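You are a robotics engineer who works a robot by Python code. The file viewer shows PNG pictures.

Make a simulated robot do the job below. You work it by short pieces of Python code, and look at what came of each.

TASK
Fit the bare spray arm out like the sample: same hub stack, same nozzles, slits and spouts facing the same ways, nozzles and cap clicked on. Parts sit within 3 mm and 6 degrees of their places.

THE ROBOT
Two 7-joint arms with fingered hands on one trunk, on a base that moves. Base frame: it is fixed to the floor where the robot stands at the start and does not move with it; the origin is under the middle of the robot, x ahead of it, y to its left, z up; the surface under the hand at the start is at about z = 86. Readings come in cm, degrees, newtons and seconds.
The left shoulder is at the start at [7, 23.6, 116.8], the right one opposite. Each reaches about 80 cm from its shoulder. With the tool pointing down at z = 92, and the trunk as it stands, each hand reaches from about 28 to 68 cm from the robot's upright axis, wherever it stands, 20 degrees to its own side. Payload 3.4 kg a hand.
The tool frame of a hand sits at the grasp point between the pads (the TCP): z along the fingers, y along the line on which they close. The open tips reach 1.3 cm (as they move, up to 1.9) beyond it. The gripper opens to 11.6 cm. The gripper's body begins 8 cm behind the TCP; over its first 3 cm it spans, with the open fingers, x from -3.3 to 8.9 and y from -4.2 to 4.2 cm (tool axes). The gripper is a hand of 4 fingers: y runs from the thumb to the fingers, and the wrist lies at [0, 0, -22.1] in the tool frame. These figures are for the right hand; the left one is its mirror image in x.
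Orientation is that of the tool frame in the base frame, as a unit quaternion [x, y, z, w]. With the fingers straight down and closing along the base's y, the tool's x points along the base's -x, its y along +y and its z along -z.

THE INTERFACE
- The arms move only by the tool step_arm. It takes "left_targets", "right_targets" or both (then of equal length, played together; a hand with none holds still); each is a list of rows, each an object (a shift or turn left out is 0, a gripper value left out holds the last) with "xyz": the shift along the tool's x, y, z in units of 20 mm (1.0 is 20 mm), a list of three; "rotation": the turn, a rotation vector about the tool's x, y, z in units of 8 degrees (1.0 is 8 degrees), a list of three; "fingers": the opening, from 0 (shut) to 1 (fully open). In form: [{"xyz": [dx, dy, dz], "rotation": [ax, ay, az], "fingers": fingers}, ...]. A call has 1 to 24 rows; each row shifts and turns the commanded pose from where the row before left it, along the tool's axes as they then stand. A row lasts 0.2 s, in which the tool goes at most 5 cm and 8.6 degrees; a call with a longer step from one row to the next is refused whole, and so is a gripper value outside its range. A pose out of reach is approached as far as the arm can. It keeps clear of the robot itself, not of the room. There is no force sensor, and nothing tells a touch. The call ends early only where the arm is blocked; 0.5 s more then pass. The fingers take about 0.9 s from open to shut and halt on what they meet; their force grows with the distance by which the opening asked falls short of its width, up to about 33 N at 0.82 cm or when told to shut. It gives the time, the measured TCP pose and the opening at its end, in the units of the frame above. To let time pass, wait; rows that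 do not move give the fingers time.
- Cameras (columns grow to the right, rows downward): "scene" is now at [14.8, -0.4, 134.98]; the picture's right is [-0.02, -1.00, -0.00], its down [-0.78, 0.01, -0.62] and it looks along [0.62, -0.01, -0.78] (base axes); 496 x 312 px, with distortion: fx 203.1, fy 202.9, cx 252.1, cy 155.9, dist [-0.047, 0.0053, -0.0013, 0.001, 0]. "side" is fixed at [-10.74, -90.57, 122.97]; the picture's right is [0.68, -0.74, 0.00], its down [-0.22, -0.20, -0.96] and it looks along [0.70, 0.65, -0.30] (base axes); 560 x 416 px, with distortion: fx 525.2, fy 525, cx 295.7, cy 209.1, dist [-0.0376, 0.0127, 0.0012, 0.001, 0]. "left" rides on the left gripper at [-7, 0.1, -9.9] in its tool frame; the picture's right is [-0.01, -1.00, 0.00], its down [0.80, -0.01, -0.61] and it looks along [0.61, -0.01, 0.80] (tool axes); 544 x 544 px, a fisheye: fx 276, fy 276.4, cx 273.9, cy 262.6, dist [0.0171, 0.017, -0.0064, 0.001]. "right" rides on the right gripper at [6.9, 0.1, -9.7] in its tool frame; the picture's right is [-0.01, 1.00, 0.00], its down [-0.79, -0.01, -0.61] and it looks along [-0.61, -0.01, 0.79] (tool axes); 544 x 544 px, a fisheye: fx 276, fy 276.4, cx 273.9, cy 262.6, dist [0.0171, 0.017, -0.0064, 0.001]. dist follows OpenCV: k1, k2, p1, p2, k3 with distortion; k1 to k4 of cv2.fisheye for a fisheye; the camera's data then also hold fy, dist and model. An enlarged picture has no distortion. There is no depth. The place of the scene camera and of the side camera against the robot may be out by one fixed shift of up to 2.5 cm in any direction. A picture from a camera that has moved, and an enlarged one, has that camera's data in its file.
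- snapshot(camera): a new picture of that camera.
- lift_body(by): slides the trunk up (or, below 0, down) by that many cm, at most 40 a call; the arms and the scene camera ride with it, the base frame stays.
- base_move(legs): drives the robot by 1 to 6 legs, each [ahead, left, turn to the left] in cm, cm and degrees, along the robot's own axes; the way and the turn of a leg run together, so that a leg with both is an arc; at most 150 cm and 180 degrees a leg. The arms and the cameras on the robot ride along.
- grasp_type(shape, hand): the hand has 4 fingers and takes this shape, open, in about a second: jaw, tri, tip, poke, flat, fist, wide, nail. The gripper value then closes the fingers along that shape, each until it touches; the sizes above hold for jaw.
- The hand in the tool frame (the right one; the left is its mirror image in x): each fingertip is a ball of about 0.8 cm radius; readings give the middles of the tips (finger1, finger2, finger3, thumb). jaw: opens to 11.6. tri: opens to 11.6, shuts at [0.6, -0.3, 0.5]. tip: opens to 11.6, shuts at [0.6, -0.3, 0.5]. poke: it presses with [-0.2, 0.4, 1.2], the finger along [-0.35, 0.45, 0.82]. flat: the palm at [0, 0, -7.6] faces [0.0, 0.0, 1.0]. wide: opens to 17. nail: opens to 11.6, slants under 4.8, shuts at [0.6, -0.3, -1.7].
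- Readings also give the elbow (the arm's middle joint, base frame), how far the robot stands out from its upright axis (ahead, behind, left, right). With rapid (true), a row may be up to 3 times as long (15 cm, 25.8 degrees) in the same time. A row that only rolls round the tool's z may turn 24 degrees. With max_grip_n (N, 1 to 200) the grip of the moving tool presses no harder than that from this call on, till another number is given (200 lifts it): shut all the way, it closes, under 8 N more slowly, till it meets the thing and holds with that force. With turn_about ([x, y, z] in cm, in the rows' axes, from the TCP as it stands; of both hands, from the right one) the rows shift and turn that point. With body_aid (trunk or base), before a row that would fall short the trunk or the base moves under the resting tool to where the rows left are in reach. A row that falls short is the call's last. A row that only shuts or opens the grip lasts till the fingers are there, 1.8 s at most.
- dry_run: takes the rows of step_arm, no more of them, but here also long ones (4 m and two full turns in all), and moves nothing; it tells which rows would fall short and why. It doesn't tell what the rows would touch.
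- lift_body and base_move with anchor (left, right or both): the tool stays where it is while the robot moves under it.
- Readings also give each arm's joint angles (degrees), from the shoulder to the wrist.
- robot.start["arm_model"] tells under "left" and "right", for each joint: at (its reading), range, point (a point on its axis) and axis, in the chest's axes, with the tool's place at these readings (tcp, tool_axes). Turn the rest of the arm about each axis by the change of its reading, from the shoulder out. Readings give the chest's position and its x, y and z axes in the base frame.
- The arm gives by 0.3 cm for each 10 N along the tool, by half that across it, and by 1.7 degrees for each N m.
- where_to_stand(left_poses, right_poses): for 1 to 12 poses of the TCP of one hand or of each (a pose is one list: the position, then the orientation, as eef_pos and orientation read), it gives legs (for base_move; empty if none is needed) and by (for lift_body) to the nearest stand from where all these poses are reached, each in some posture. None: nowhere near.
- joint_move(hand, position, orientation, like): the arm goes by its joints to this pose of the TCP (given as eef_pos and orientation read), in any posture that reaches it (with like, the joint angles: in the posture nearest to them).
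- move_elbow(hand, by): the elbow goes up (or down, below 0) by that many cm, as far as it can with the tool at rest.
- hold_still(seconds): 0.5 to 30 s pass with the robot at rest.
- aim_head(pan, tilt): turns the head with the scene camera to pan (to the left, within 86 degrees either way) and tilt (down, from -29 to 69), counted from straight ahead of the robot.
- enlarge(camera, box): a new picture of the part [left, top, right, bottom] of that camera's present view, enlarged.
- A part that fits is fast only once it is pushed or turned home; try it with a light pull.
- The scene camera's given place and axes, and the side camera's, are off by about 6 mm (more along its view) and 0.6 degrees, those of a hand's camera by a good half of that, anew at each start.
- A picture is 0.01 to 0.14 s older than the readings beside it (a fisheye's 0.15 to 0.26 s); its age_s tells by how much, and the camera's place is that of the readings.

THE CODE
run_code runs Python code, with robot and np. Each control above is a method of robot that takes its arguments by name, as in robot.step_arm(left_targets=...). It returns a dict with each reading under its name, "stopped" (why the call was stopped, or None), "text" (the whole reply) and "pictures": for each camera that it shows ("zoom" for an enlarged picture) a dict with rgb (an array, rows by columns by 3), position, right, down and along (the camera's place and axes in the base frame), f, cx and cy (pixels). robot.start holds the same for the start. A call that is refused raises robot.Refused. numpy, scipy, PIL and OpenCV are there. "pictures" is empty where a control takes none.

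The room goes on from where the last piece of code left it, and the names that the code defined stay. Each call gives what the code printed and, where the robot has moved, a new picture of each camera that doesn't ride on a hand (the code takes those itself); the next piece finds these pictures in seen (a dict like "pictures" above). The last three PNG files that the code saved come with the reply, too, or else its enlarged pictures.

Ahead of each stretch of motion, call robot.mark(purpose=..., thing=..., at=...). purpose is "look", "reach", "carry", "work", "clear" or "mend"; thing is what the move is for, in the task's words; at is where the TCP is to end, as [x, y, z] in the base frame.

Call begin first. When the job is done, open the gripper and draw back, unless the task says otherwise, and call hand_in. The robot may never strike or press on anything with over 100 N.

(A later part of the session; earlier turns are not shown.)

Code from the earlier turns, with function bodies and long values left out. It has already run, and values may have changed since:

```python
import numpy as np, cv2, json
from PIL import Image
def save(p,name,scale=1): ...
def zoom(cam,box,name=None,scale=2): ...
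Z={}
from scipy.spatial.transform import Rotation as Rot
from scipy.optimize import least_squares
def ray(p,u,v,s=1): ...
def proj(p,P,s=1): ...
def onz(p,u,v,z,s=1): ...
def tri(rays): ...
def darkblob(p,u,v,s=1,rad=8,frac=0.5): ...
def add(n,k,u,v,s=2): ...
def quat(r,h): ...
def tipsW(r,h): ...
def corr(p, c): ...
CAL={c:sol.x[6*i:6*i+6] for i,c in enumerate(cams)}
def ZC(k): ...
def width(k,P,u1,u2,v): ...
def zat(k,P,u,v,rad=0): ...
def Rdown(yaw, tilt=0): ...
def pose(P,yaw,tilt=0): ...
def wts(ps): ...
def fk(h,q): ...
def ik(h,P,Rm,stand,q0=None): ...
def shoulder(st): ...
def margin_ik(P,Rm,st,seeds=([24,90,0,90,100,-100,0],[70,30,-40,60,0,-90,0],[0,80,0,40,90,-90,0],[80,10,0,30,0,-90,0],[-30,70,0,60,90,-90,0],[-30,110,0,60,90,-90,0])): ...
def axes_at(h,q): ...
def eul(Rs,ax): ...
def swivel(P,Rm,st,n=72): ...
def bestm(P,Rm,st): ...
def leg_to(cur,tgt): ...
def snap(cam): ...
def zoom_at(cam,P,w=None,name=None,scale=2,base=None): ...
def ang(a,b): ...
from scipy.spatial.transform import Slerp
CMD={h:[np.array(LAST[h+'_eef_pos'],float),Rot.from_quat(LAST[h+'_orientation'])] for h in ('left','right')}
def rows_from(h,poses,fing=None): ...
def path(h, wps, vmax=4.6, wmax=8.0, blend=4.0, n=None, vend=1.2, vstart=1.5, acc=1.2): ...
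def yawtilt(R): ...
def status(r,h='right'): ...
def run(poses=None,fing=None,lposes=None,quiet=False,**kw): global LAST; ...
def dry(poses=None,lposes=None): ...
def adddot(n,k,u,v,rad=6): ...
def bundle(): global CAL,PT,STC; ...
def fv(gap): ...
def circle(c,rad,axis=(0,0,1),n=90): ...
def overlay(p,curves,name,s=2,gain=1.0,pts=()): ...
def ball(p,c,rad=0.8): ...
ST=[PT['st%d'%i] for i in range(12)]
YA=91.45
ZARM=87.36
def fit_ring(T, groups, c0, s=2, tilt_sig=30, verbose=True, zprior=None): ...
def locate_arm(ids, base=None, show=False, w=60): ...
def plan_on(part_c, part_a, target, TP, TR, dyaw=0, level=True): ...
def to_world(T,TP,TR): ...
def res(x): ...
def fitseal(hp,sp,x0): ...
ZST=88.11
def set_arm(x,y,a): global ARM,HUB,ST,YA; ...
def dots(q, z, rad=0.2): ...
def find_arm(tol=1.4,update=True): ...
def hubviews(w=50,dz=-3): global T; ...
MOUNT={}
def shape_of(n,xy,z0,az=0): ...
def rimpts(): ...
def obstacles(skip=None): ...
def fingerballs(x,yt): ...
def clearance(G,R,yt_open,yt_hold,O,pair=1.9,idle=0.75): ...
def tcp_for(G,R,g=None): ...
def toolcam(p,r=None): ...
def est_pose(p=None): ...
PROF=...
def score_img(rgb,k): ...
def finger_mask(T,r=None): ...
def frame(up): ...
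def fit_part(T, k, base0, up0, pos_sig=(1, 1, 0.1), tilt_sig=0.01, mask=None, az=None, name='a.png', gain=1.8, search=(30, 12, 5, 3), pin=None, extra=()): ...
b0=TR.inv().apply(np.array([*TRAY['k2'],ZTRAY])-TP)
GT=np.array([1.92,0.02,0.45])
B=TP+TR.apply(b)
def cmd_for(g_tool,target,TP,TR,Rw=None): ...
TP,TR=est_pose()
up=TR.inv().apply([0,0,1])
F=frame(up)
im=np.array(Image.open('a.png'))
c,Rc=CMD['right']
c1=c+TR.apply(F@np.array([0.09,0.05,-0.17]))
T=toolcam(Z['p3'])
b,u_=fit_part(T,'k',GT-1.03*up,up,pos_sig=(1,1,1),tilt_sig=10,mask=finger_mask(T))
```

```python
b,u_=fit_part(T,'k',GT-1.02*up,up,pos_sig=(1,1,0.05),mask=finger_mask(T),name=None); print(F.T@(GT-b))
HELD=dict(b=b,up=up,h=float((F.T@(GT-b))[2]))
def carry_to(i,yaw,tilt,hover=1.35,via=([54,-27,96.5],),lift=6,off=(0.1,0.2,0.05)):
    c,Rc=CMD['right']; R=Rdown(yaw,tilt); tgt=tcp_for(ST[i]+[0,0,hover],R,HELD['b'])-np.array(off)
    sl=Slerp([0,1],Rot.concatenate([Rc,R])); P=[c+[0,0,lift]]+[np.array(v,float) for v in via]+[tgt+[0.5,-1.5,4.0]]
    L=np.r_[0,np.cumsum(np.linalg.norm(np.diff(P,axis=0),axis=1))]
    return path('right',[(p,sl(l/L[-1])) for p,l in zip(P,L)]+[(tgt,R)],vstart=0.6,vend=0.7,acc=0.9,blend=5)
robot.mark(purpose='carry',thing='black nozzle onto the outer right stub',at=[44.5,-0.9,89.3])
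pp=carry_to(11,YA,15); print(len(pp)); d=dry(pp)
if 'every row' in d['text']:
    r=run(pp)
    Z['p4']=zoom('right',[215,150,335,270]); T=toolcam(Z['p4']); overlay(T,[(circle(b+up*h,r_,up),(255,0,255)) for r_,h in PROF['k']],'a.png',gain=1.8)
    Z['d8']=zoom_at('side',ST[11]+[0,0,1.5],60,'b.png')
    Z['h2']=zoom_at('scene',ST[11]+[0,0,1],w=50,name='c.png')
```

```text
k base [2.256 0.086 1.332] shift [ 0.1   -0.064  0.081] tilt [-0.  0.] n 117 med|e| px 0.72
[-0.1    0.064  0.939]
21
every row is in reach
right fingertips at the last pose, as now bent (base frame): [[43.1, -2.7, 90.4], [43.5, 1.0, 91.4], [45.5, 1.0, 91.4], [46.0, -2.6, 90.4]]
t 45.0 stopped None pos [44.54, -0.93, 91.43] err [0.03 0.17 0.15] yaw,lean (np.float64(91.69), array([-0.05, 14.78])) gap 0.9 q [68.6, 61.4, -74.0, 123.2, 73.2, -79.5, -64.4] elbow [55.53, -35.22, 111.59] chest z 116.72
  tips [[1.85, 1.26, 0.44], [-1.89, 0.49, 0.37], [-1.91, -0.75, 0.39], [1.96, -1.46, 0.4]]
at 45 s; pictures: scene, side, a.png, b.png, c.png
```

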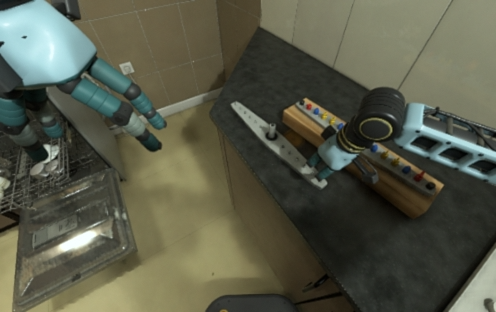

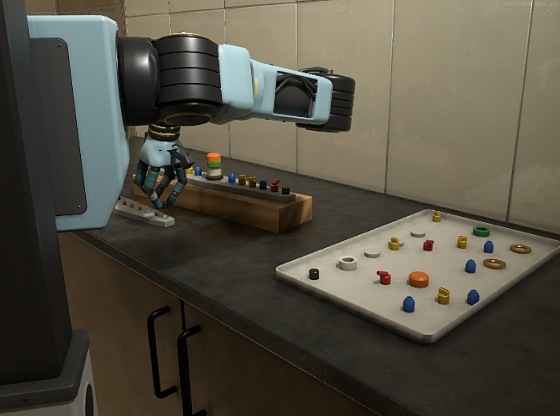

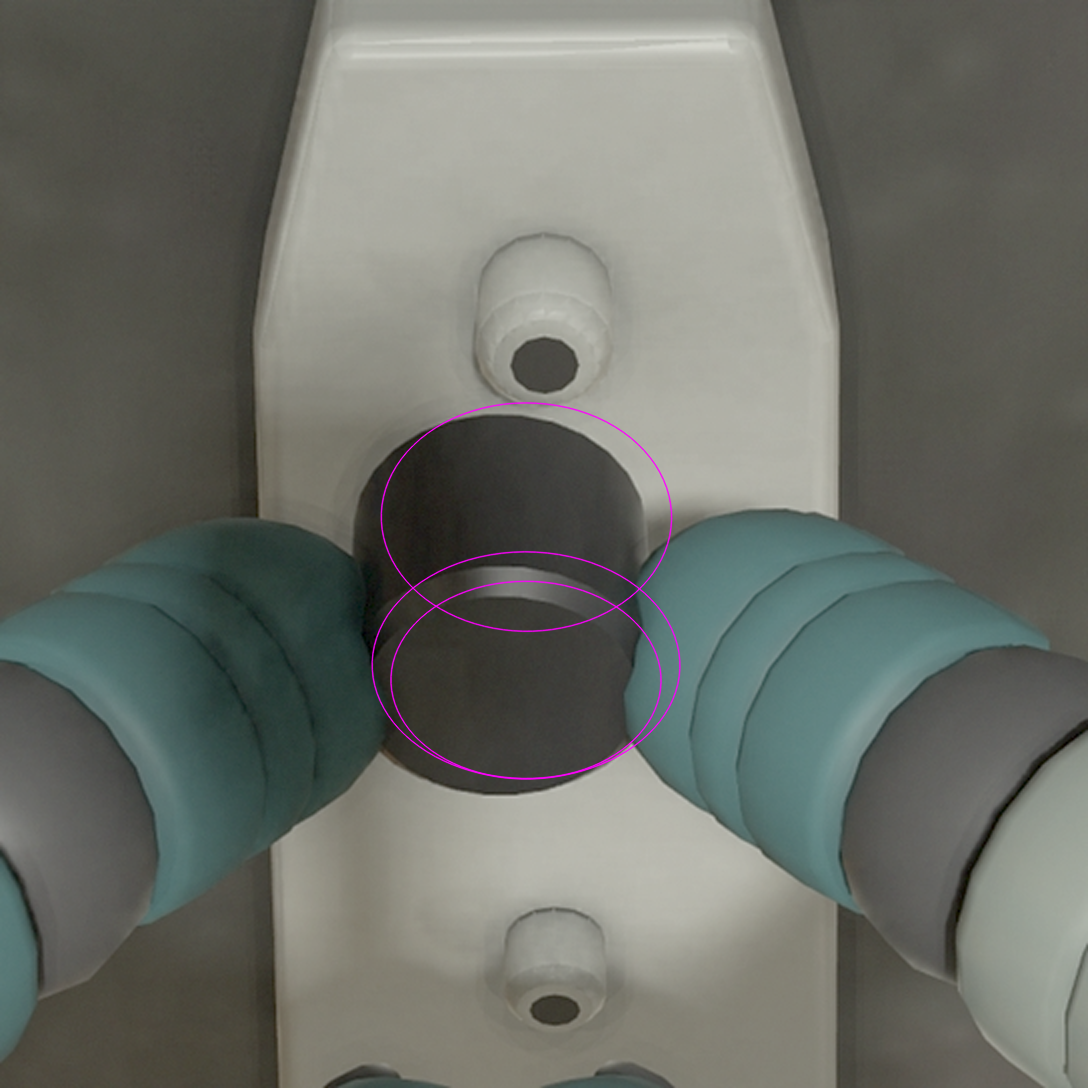

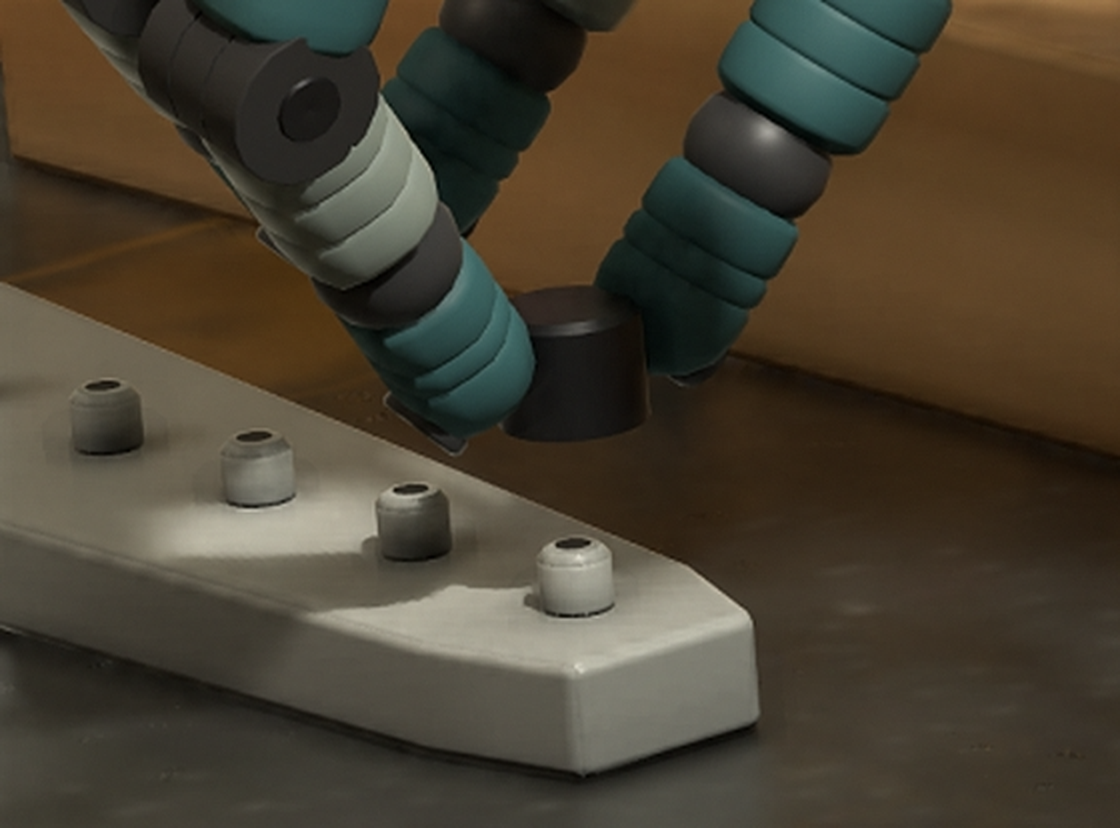

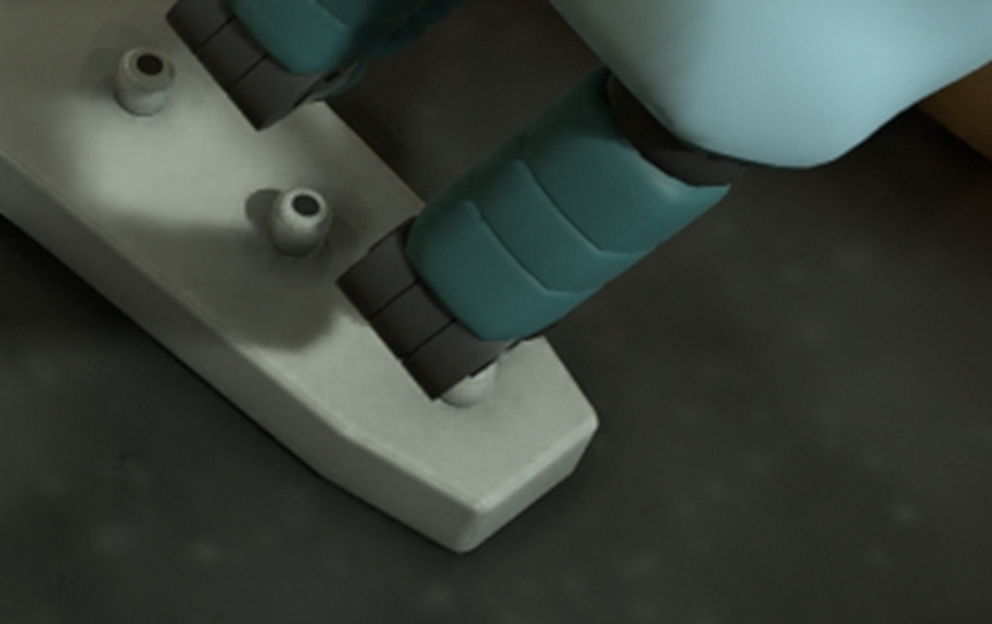

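```python
def stub_px(q,P,rad=0.2):
    u,v=proj(q,P)[0]; dist=np.linalg.norm(P-q['position']); rp=rad*q['f']/dist
    g=cv2.GaussianBlur(q['rgb'].astype(np.float32).mean(2),(0,0),min(1.5,rp/5))
    if not(0<u<g.shape[1] and 0<v<g.shape[0]): return None
    lg=np.log(g+3); dog=cv2.GaussianBlur(lg,(0,0),rp*0.55)-cv2.GaussianBlur(lg,(0,0),rp*1.1)
    yy,xx=np.mgrid[:g.shape[0],:g.shape[1]]; dog[np.hypot(xx-u,yy-v)>rp*2.6]=9
    iy,ix=np.unravel_index(dog.argmin(),g.shape); dd_=np.hypot(xx-ix,yy-iy)
    m=dd_<rp*1.45; lo_=np.percentile(g[m],5); hi_=np.percentile(g[m],70)
    n,lab=cv2.connectedComponents(((g<(lo_+hi_)/2)&(dd_<rp*2.2)).astype(np.uint8)); mm=lab==lab[iy,ix]
    pc=proj(q,circle(P,rad,q.get('up',(0,0,1)))).astype(np.float32); ar=mm.sum()/max(cv2.contourArea(pc),1)
    return xx[mm].mean(),yy[mm].mean(),ar,lo_/hi_
def locate_arm(ids,w=56,verbose=True):
    base=snap('right'); p0,R0_=est_pose(base); O=[]; Bw=to_world(toolcam(base),p0,R0_)
    for i in ids:
        if i in MOUNT and MOUNT[i][0]!='b': continue
        P=ST[i] if i not in MOUNT else np.array([*ST[i][:2],ZARM+1.92]); u,v=proj(Bw,P)[0]
        if not(w/2<u<544-w/2 and 14<v<395): continue
        v=max(v,w/2); p=toolcam(zoom('right',[int(u-w/2),int(v-w/2),int(u+w/2),int(v+w/2)])); s=stub_px(to_world(p,p0,R0_),P,0.2 if i not in MOUNT else 0.15)
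        if s: O.append((i,p,P,*s))
    good=[o for o in O if 0.78<o[5]<1.25 and o[6]<0.72]
    def res(x):
        R=R0_*Rot.from_rotvec(np.radians(x[3:])); r=[]
        for i,q,P,u,v,_,_ in good:
            P=R.inv().apply(P-p0-x[:3]); r+=list((proj(q,P)[0]-[u,v])/q['f']*np.linalg.norm(P-q['position'])/(0.006 if i not in MOUNT else 0.03))
        return np.r_[r,x[:3]/[0.25,0.25,0.1],x[3:]/[0.15,0.15,0.6]]
    s_=least_squares(res,np.zeros(6),loss='soft_l1'); x=s_.x
    if verbose: print('stubs',[(o[0],round(float(o[5]),2),round(float(o[6]),2)) for o in O],'used',[o[0] for o in good],'dpose',x,'maxres',np.round(abs(s_.fun[:-6]).max()*0.006,3) if good else None)
    return p0+x[:3],R0_*Rot.from_rotvec(np.radians(x[3:]))
TP,TR=locate_arm([11,10,9,8,7,6])
upw=TR.inv().apply([0,0,1])
pin=HELD['b']+HELD['up']*HELD['h']
b,u_=fit_part(T,'k',HELD['b'],HELD['up'],pos_sig=(1,1,1),tilt_sig=5,mask=finger_mask(T),pin=(pin,HELD['h'],(0.1,0.3,0.1)))
Bw=TP+TR.apply(b); print('nozzle base - stub top',Bw-ST[11],'axis',TR.apply(u_))
q=corr(Z['d8'],CAL['side']); sh=np.mean([proj(q,ST[i],2)[0]-uv for i,uv in [(11,(573,543)),(10,(410,489)),(9,(254,437)),(8,(103,386))]],0); print(sh,[proj(q,ST[i],2)[0]-uv for i,uv in [(11,(573,543)),(10,(410,489)),(9,(254,437)),(8,(103,386))]])
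q['cx']-=sh[0]/2; q['cy']-=sh[1]/2
overlay(q,[(circle(Bw+TR.apply(u_)*h,r_,TR.apply(u_)),(255,0,255)) for r_,h in PROF['k']]+[(circle(ST[11]-[0,0,.75],.4),(0,255,0))],'b.png',gain=1.8)
```

```text
stubs [(11, 0.95, 0.25), (10, 2.33, 0.85), (9, 0.93, 0.25), (8, 1.39, 0.22), (7, 0.89, 0.28), (6, 0.87, 0.28)] used [11, 9, 7, 6] dpose [ 0.161 -0.002 -0.153  0.005  0.075  0.053] maxres 0.001
k base [ 2.256 -0.054  1.156] shift [0.045 0.14  0.171] tilt [0.611 1.291] n 101 med|e| px 0.15
nozzle base - stub top [0.239 0.027 1.453] axis [-0.012 -0.025  1.   ]
[ 0.608 -0.278] [array([0.367, 0.6  ]), array([ 1.189, -0.056]), array([ 0.59 , -0.832]), array([ 0.287, -0.822])]
at 45 s; pictures: a.png, b.png
```

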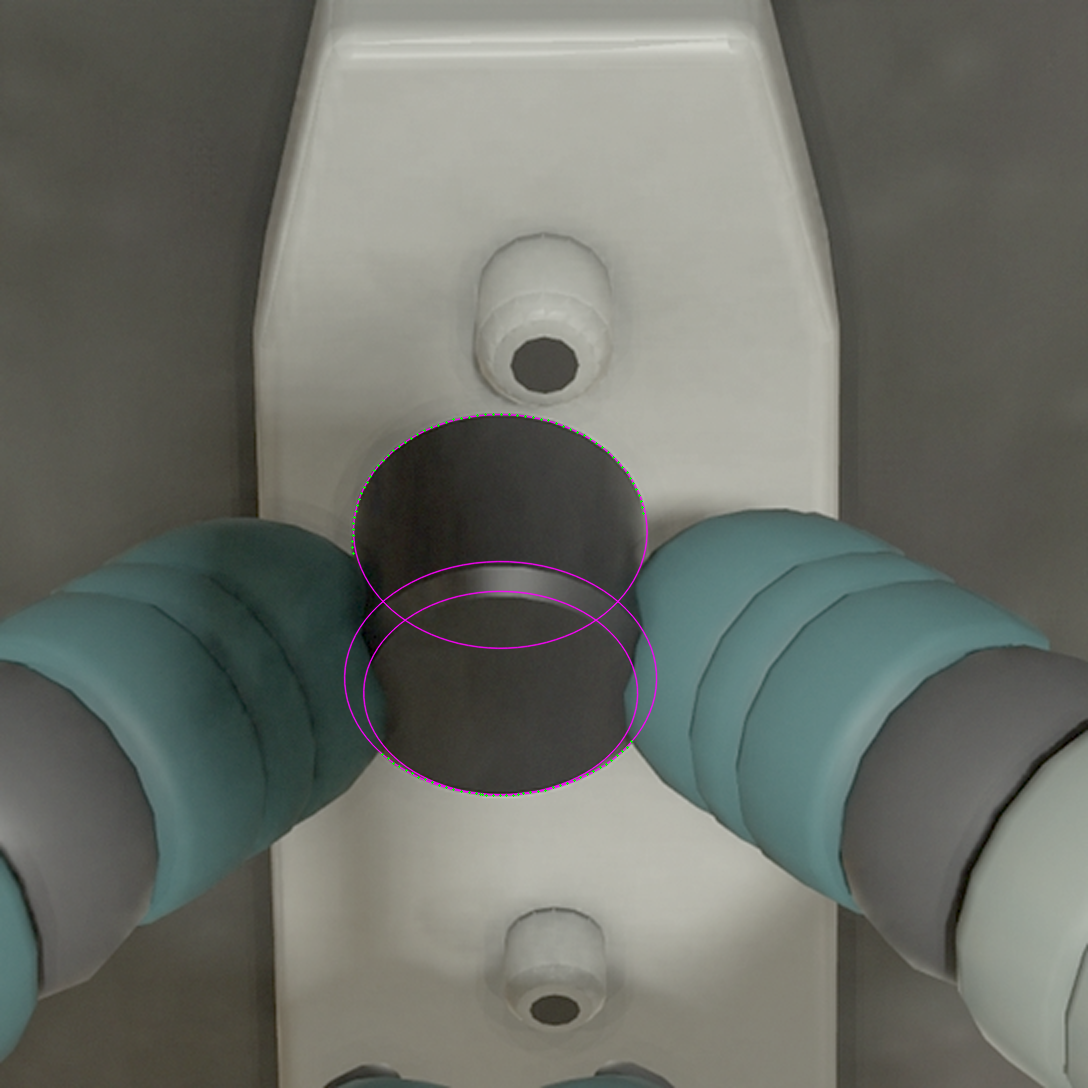

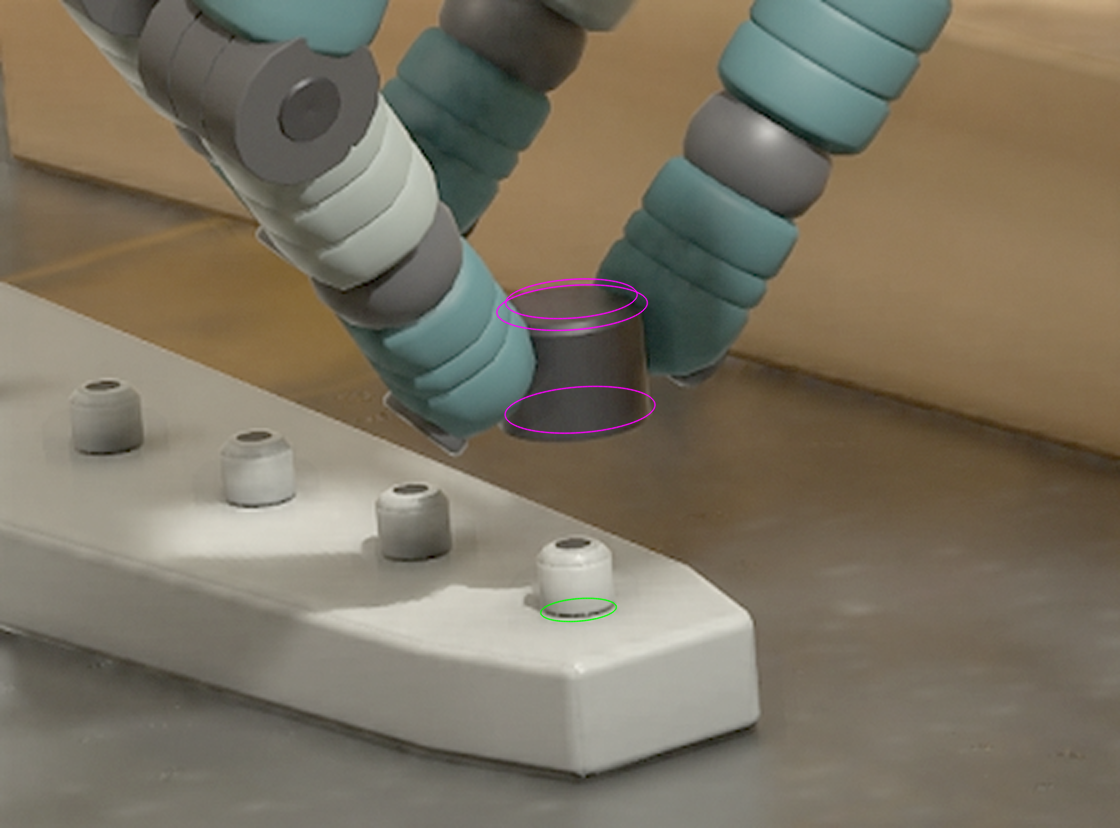

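```python
PROF['k']=[(0.8,0.02),(0.8,1.2),(0.7,1.3)]; ZARM=87.39
b,u_=fit_part(T,'k',b,u_,pos_sig=(1,1,1),tilt_sig=1,mask=finger_mask(T),name=None); print(TP+TR.apply(b)-ST[11])
robot.mark(purpose='work',thing='black nozzle, pressed onto its stub',at=[44.3,-1.0,89.3])
p1,R1_=cmd_for(b,ST[11],TP,TR); SEAT=p1+[0,0,ZARM-ZST]
pp=[(p1+[0,0,z],R1_) for z in(0.9,0.5,0.22,0.05,-0.12,-0.3,-0.5,-0.72)]
r=run(pp); HELD['b']=b; HELD['up']=u_
def seatviews(i,k,side=True):
    global T,TP,TR
    Z['p4']=zoom('right',[215,165,335,285]); T=toolcam(Z['p4'])
    TP,TR=locate_arm([j for j in range(12) if j!=i and abs(j-i)<6],verbose=False)
    b,u_=fit_part(T,k,HELD['b'],HELD['up'],pos_sig=(1,1,0.3),tilt_sig=2,mask=finger_mask(T))
    print('base - seat',TP+TR.apply(b)-[*ST[i][:2],ZARM],'pinch h',(GT-b)@u_,'TP-CMD',TP-CMD['right'][0])
    if side: Z['d8']=zoom_at('side',ST[i]+[0,0,.5],50); overlay(Z['d8'],[],'b.png',gain=1.6)
seatviews(11,'k')
```

```text
k base [ 2.186 -0.057  1.302] shift [-0.102  0.002 -0.126] tilt [0.026 0.123] n 97 med|e| px 0.13
[0.24  0.132 1.33 ]
t 47.1 stopped None pos [44.31, -1.13, 89.55] err [0.04 0.11 0.32] yaw,lean (np.float64(91.69), array([-0.05, 14.78])) gap 0.87 q [66.4, 61.4, -75.3, 123.1, 70.5, -77.5, -64.0] elbow [55.66, -35.36, 110.81] chest z 116.73
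  tips [[1.85, 1.26, 0.44], [-1.89, 0.49, 0.37], [-1.91, -0.75, 0.39], [1.81, -1.36, 0.41]]
k base [ 2.037 -0.101  1.257] shift [-0.135  0.045  0.078] tilt [3.932 0.831] n 85 med|e| px 0.4
base - seat [ 0.034 -0.027  0.356] pinch h 0.8199700416119339 TP-CMD [0.196 0.112 0.252]
at 47 s; pictures: scene, side, a.png, b.png
```

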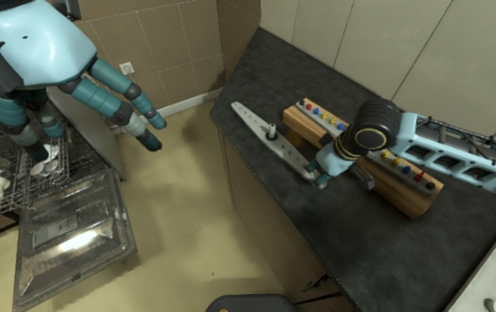

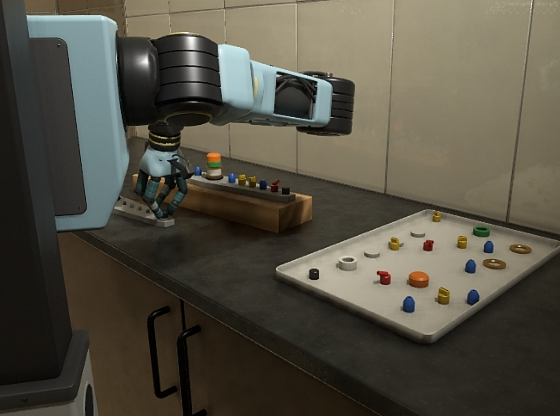

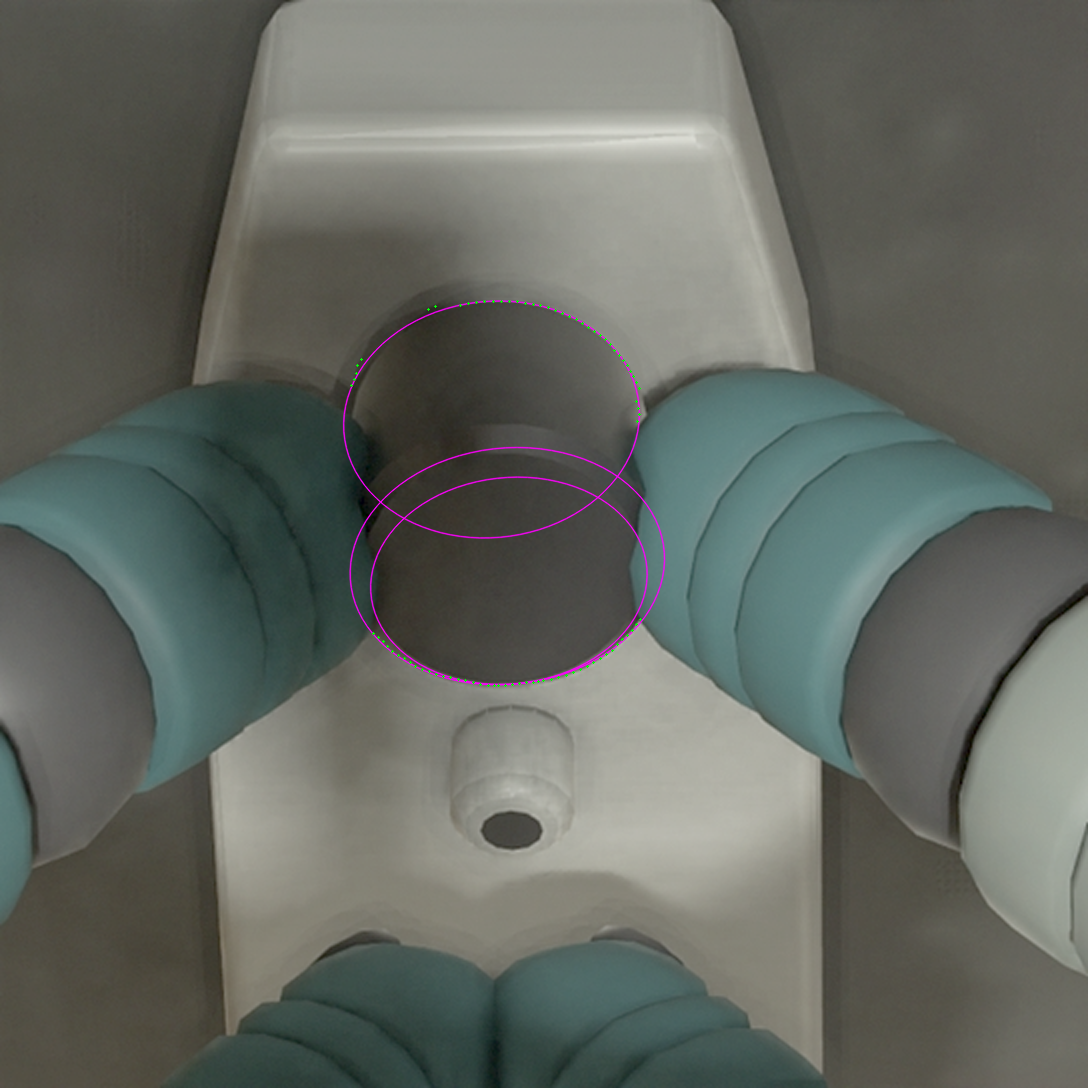

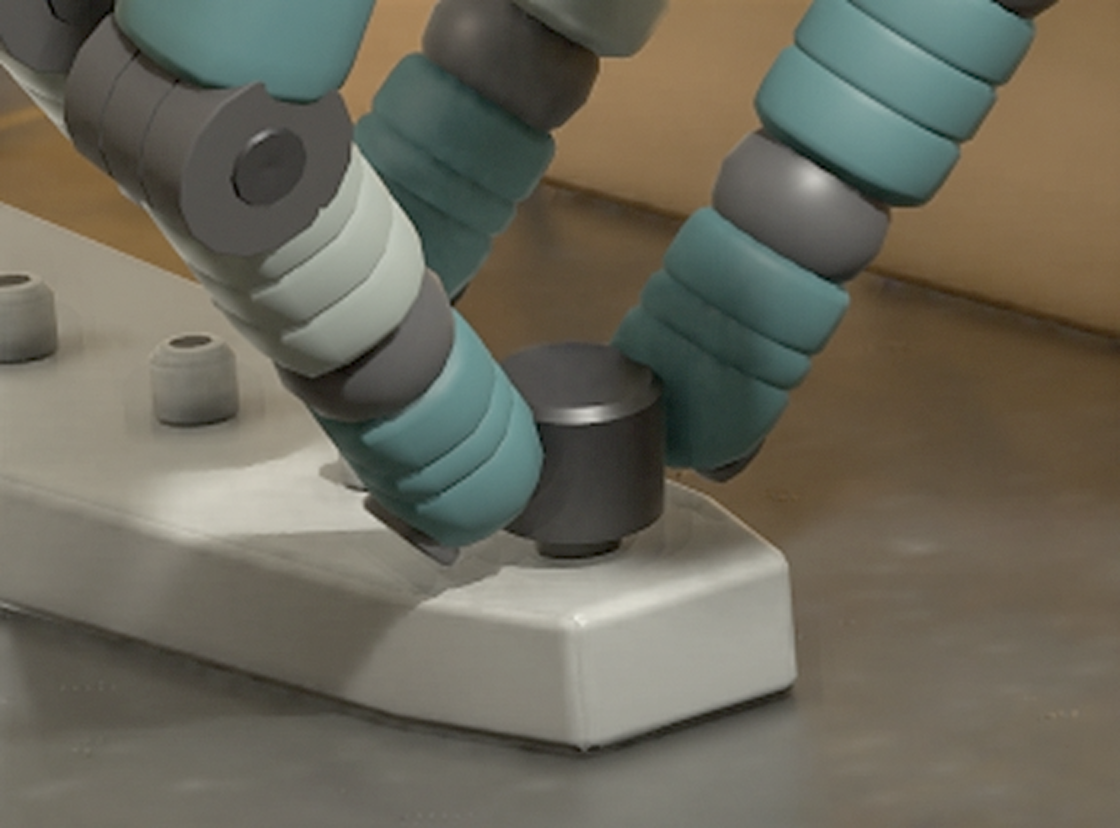

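```python
c,Rc=CMD['right']
r=run([(c+[0,0.1,0.05],Rc),(c+[0,0.11,0.0],Rc),(c+[0,0.11,-0.12],Rc),(c+[0,0.11,-0.25],Rc)])
seatviews(11,'k')
```

```text
t 48.3 stopped None pos [44.39, -1.02, 89.44] err [0.12 0.11 0.46] yaw,lean (np.float64(91.69), array([-0.05, 14.78])) gap 0.87 q [66.4, 61.0, -75.4, 122.7, 70.3, -77.5, -64.0] elbow [55.43, -35.17, 110.87] chest z 116.73
  tips [[1.95, 1.22, 0.39], [-1.89, 0.49, 0.37], [-1.91, -0.75, 0.39], [1.81, -1.36, 0.41]]
k base [ 2.116 -0.087  1.151] shift [-0.034  0.031  0.163] tilt [4.684 0.082] n 77 med|e| px 0.43
base - seat [0.023 0.039 0.284] pinch h 0.7339746349710745 TP-CMD [0.196 0.169 0.35 ]
at 48 s; pictures: scene, side, a.png, b.png
```

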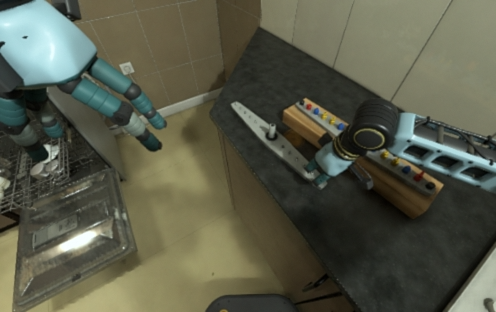

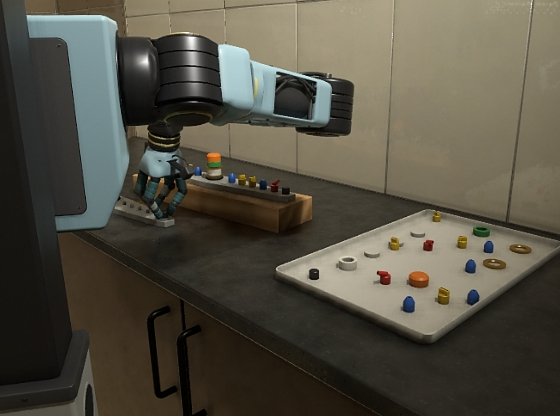

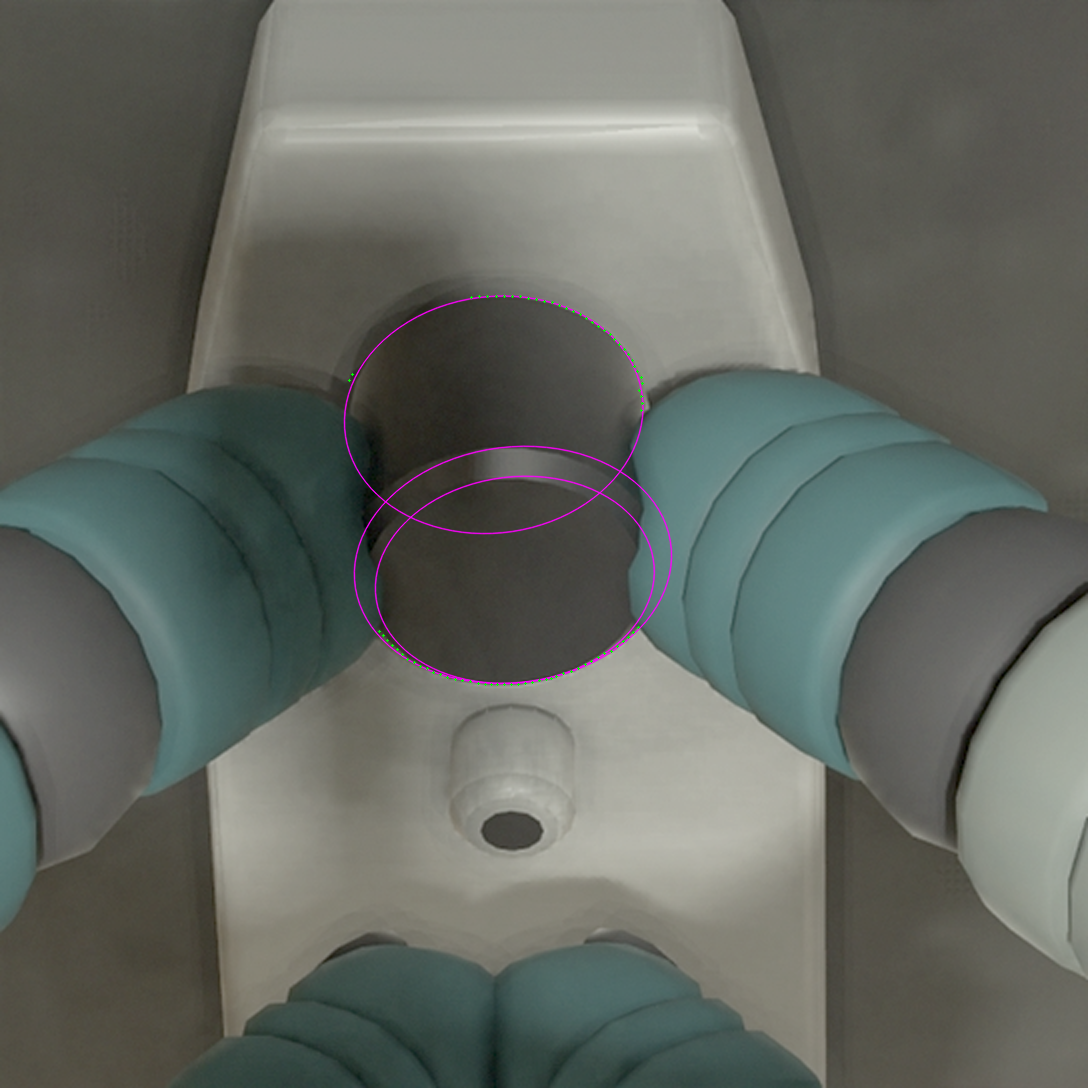

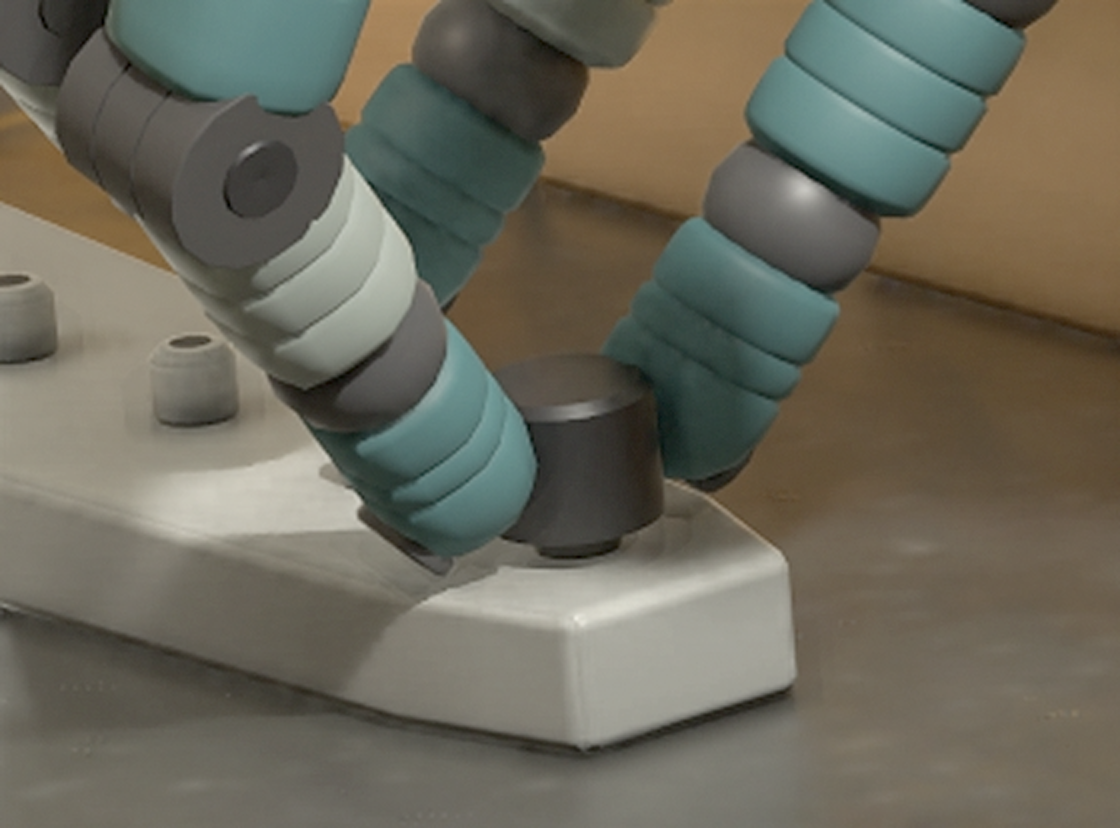

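```python
GP=np.array([1.9,0.08,0.42])
c,Rc=CMD['right']; OFF=np.array([0.2,0.14,0.02])
top=0.28+1.3
pc=tcp_for([*ST[11][:2],ZARM+top+0.76],Rc,GP)-OFF; print(pc-c)
pp=[(c+[0,0,0.3],Rc),(c+[0,0,0.35],Rc),(c+[0,0,0.6],Rc),(pc+[0,0,-0.4],Rc),(pc+[0,0,0.3],Rc),(pc+[0,0,0.45],Rc),(pc+[0,0,0.45],Rc),(pc+[0,0,0.45],Rc),(pc+[0,0,0.3],Rc)]
r=run(pp,[None,fv(2.1),fv(2.1),fv(2.1),fv(2.1),fv(1.0),0,0,0],max_grip_n=200)
Z['p4']=zoom('right',[215,165,335,285]); overlay(Z['p4'],[],'a.png',gain=1.6)
Z['d8']=zoom_at('side',ST[11]+[0,0,.5],50); overlay(Z['d8'],[],'b.png',gain=1.6)
TP,TR=locate_arm([10,9,8,7,6]); print(TP+TR.apply(GP)-[*ST[11][:2],ZARM],TP-CMD['right'][0])
```

```text
[ 0.137 -0.026  1.627]
t 51.7 stopped None pos [44.46, -1.13, 91.0] err [0.05 0.02 0.09] yaw,lean (np.float64(91.85), array([-0.07, 14.78])) gap 0.01 q [67.7, 61.5, -73.8, 123.6, 72.5, -79.3, -64.1] elbow [55.61, -35.29, 111.2] chest z 116.68
  tips [[1.91, 0.61, 0.42], [-1.91, 0.49, 0.4], [-1.9, -0.42, 0.41], [1.86, -0.29, 0.36]]
stubs [(10, 204.31, 0.57), (9, 0.92, 0.26), (8, 1.22, 0.36), (7, 0.89, 0.31), (6, 0.86, 0.3)] used [9, 8, 7, 6] dpose [ 0.141  0.077 -0.055  0.004  0.044  0.077] maxres 0.428
[-0.083  0.021  2.714] [0.125 0.161 0.094]
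at 52 s; pictures: scene, side, a.png, b.png
```

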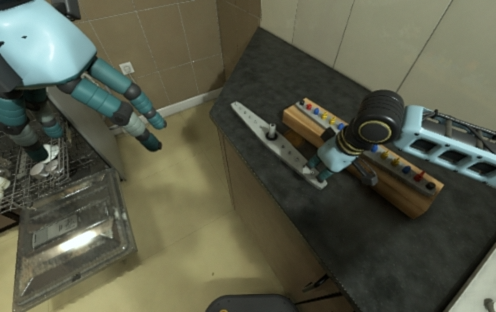

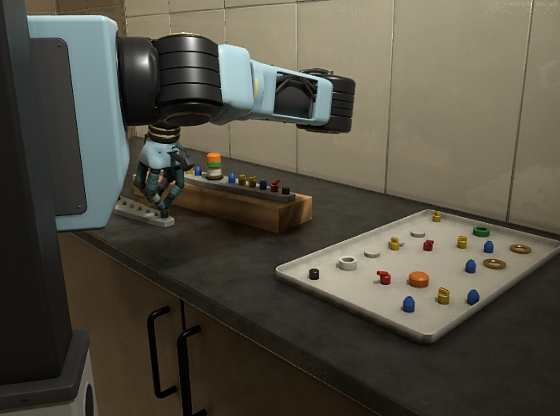

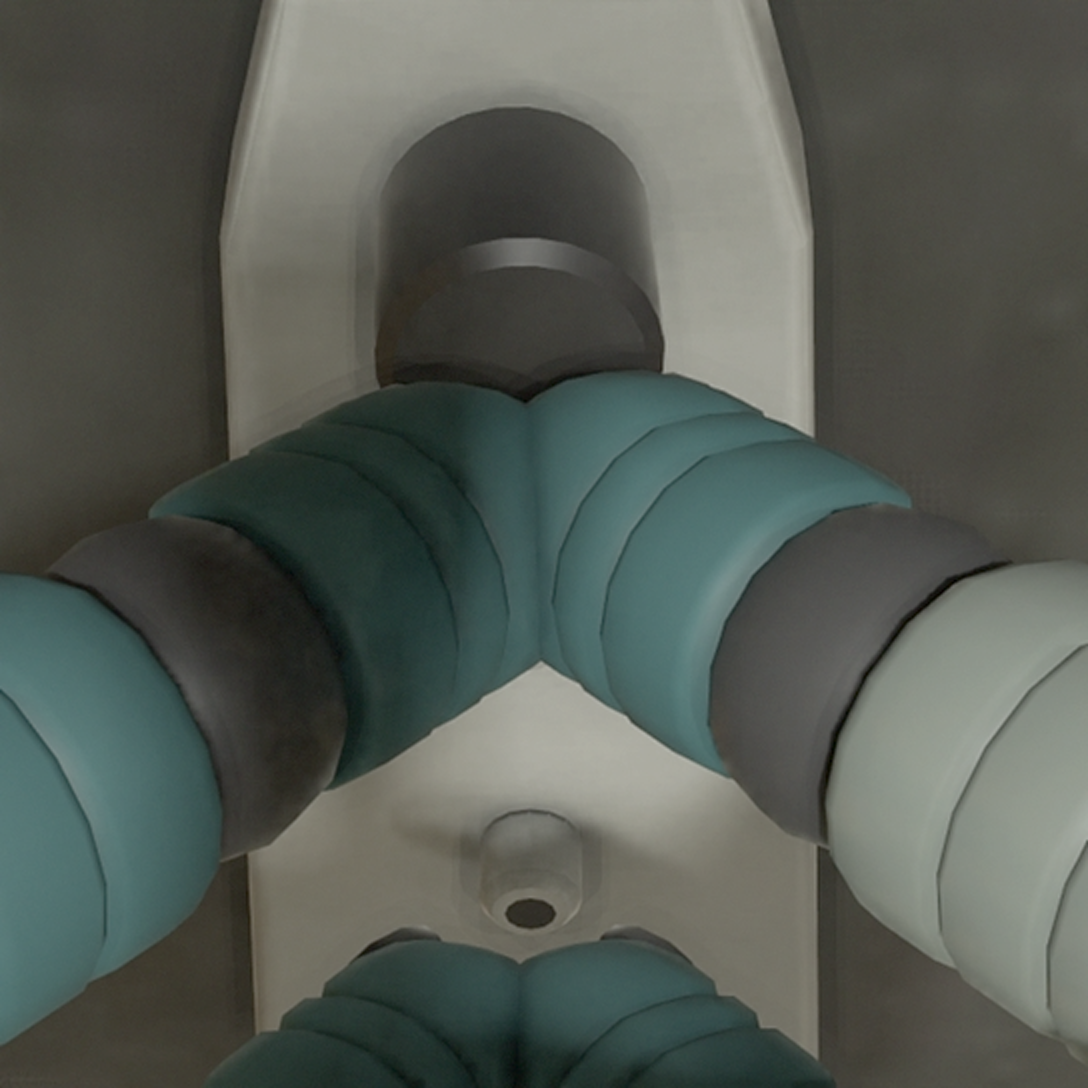

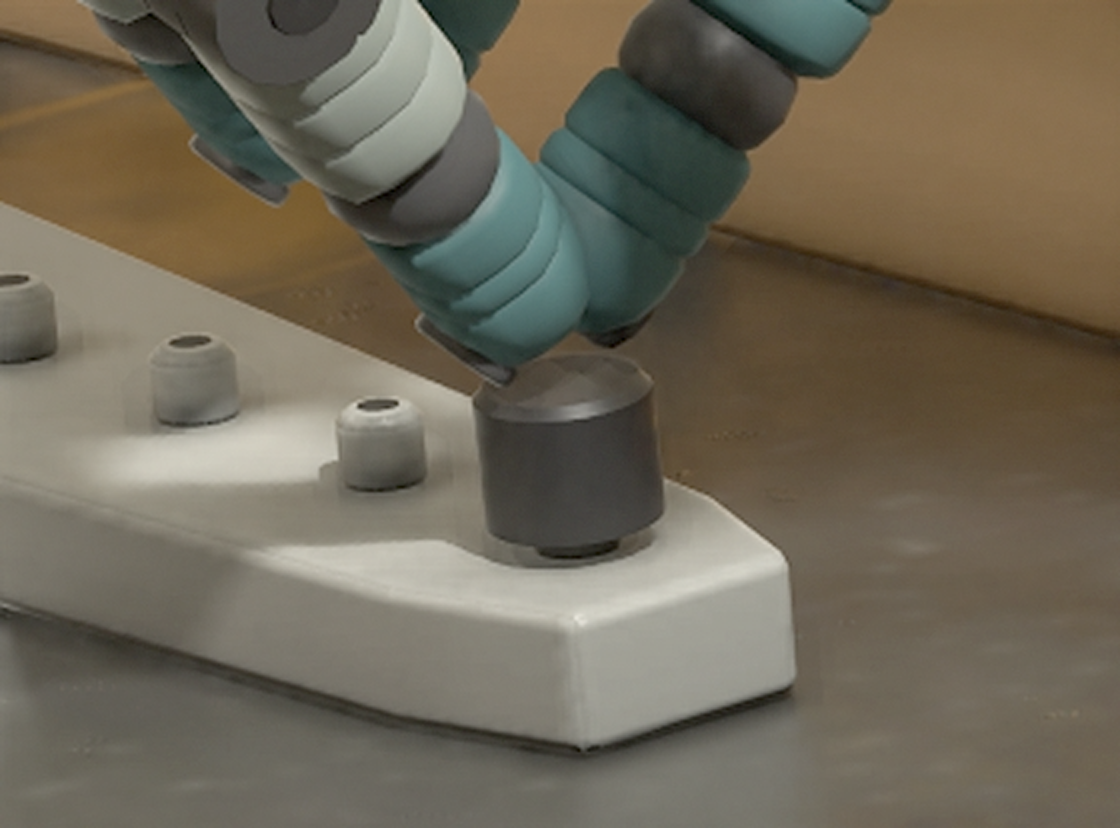

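```python
c,Rc=CMD['right']
r=run([(c+[0.05,0,-z],Rc) for z in(0.2,0.38,0.56,0.75)])
def pressviews(i):
    global TP,TR
    Z['p4']=zoom('right',[215,165,335,285]); overlay(Z['p4'],[],'a.png',gain=1.6)
    Z['d8']=zoom_at('side',ST[i]+[0,0,.5],50); overlay(Z['d8'],[],'b.png',gain=1.6)
    TP,TR=locate_arm([j for j in range(12) if j!=i and abs(j-i)<6],verbose=False); print(TP+TR.apply(GP)-[*ST[i][:2],ZARM],'TP-CMD',TP-CMD['right'][0])
pressviews(11)
```

```text
t 52.9 stopped None pos [44.38, -1.07, 90.56] err [-0.08  0.08  0.4 ] yaw,lean (np.float64(91.85), array([-0.07, 14.63])) gap 0.01 q [67.3, 61.3, -74.1, 123.1, 72.0, -78.9, -64.3] elbow [55.77, -35.21, 111.26] chest z 116.68
  tips [[1.91, 0.61, 0.42], [-1.91, 0.49, 0.4], [-1.9, -0.42, 0.41], [1.86, -0.29, 0.36]]
[-0.089  0.051  2.353] TP-CMD [0.07  0.192 0.481]
at 53 s; pictures: scene, side, a.png, b.png
```

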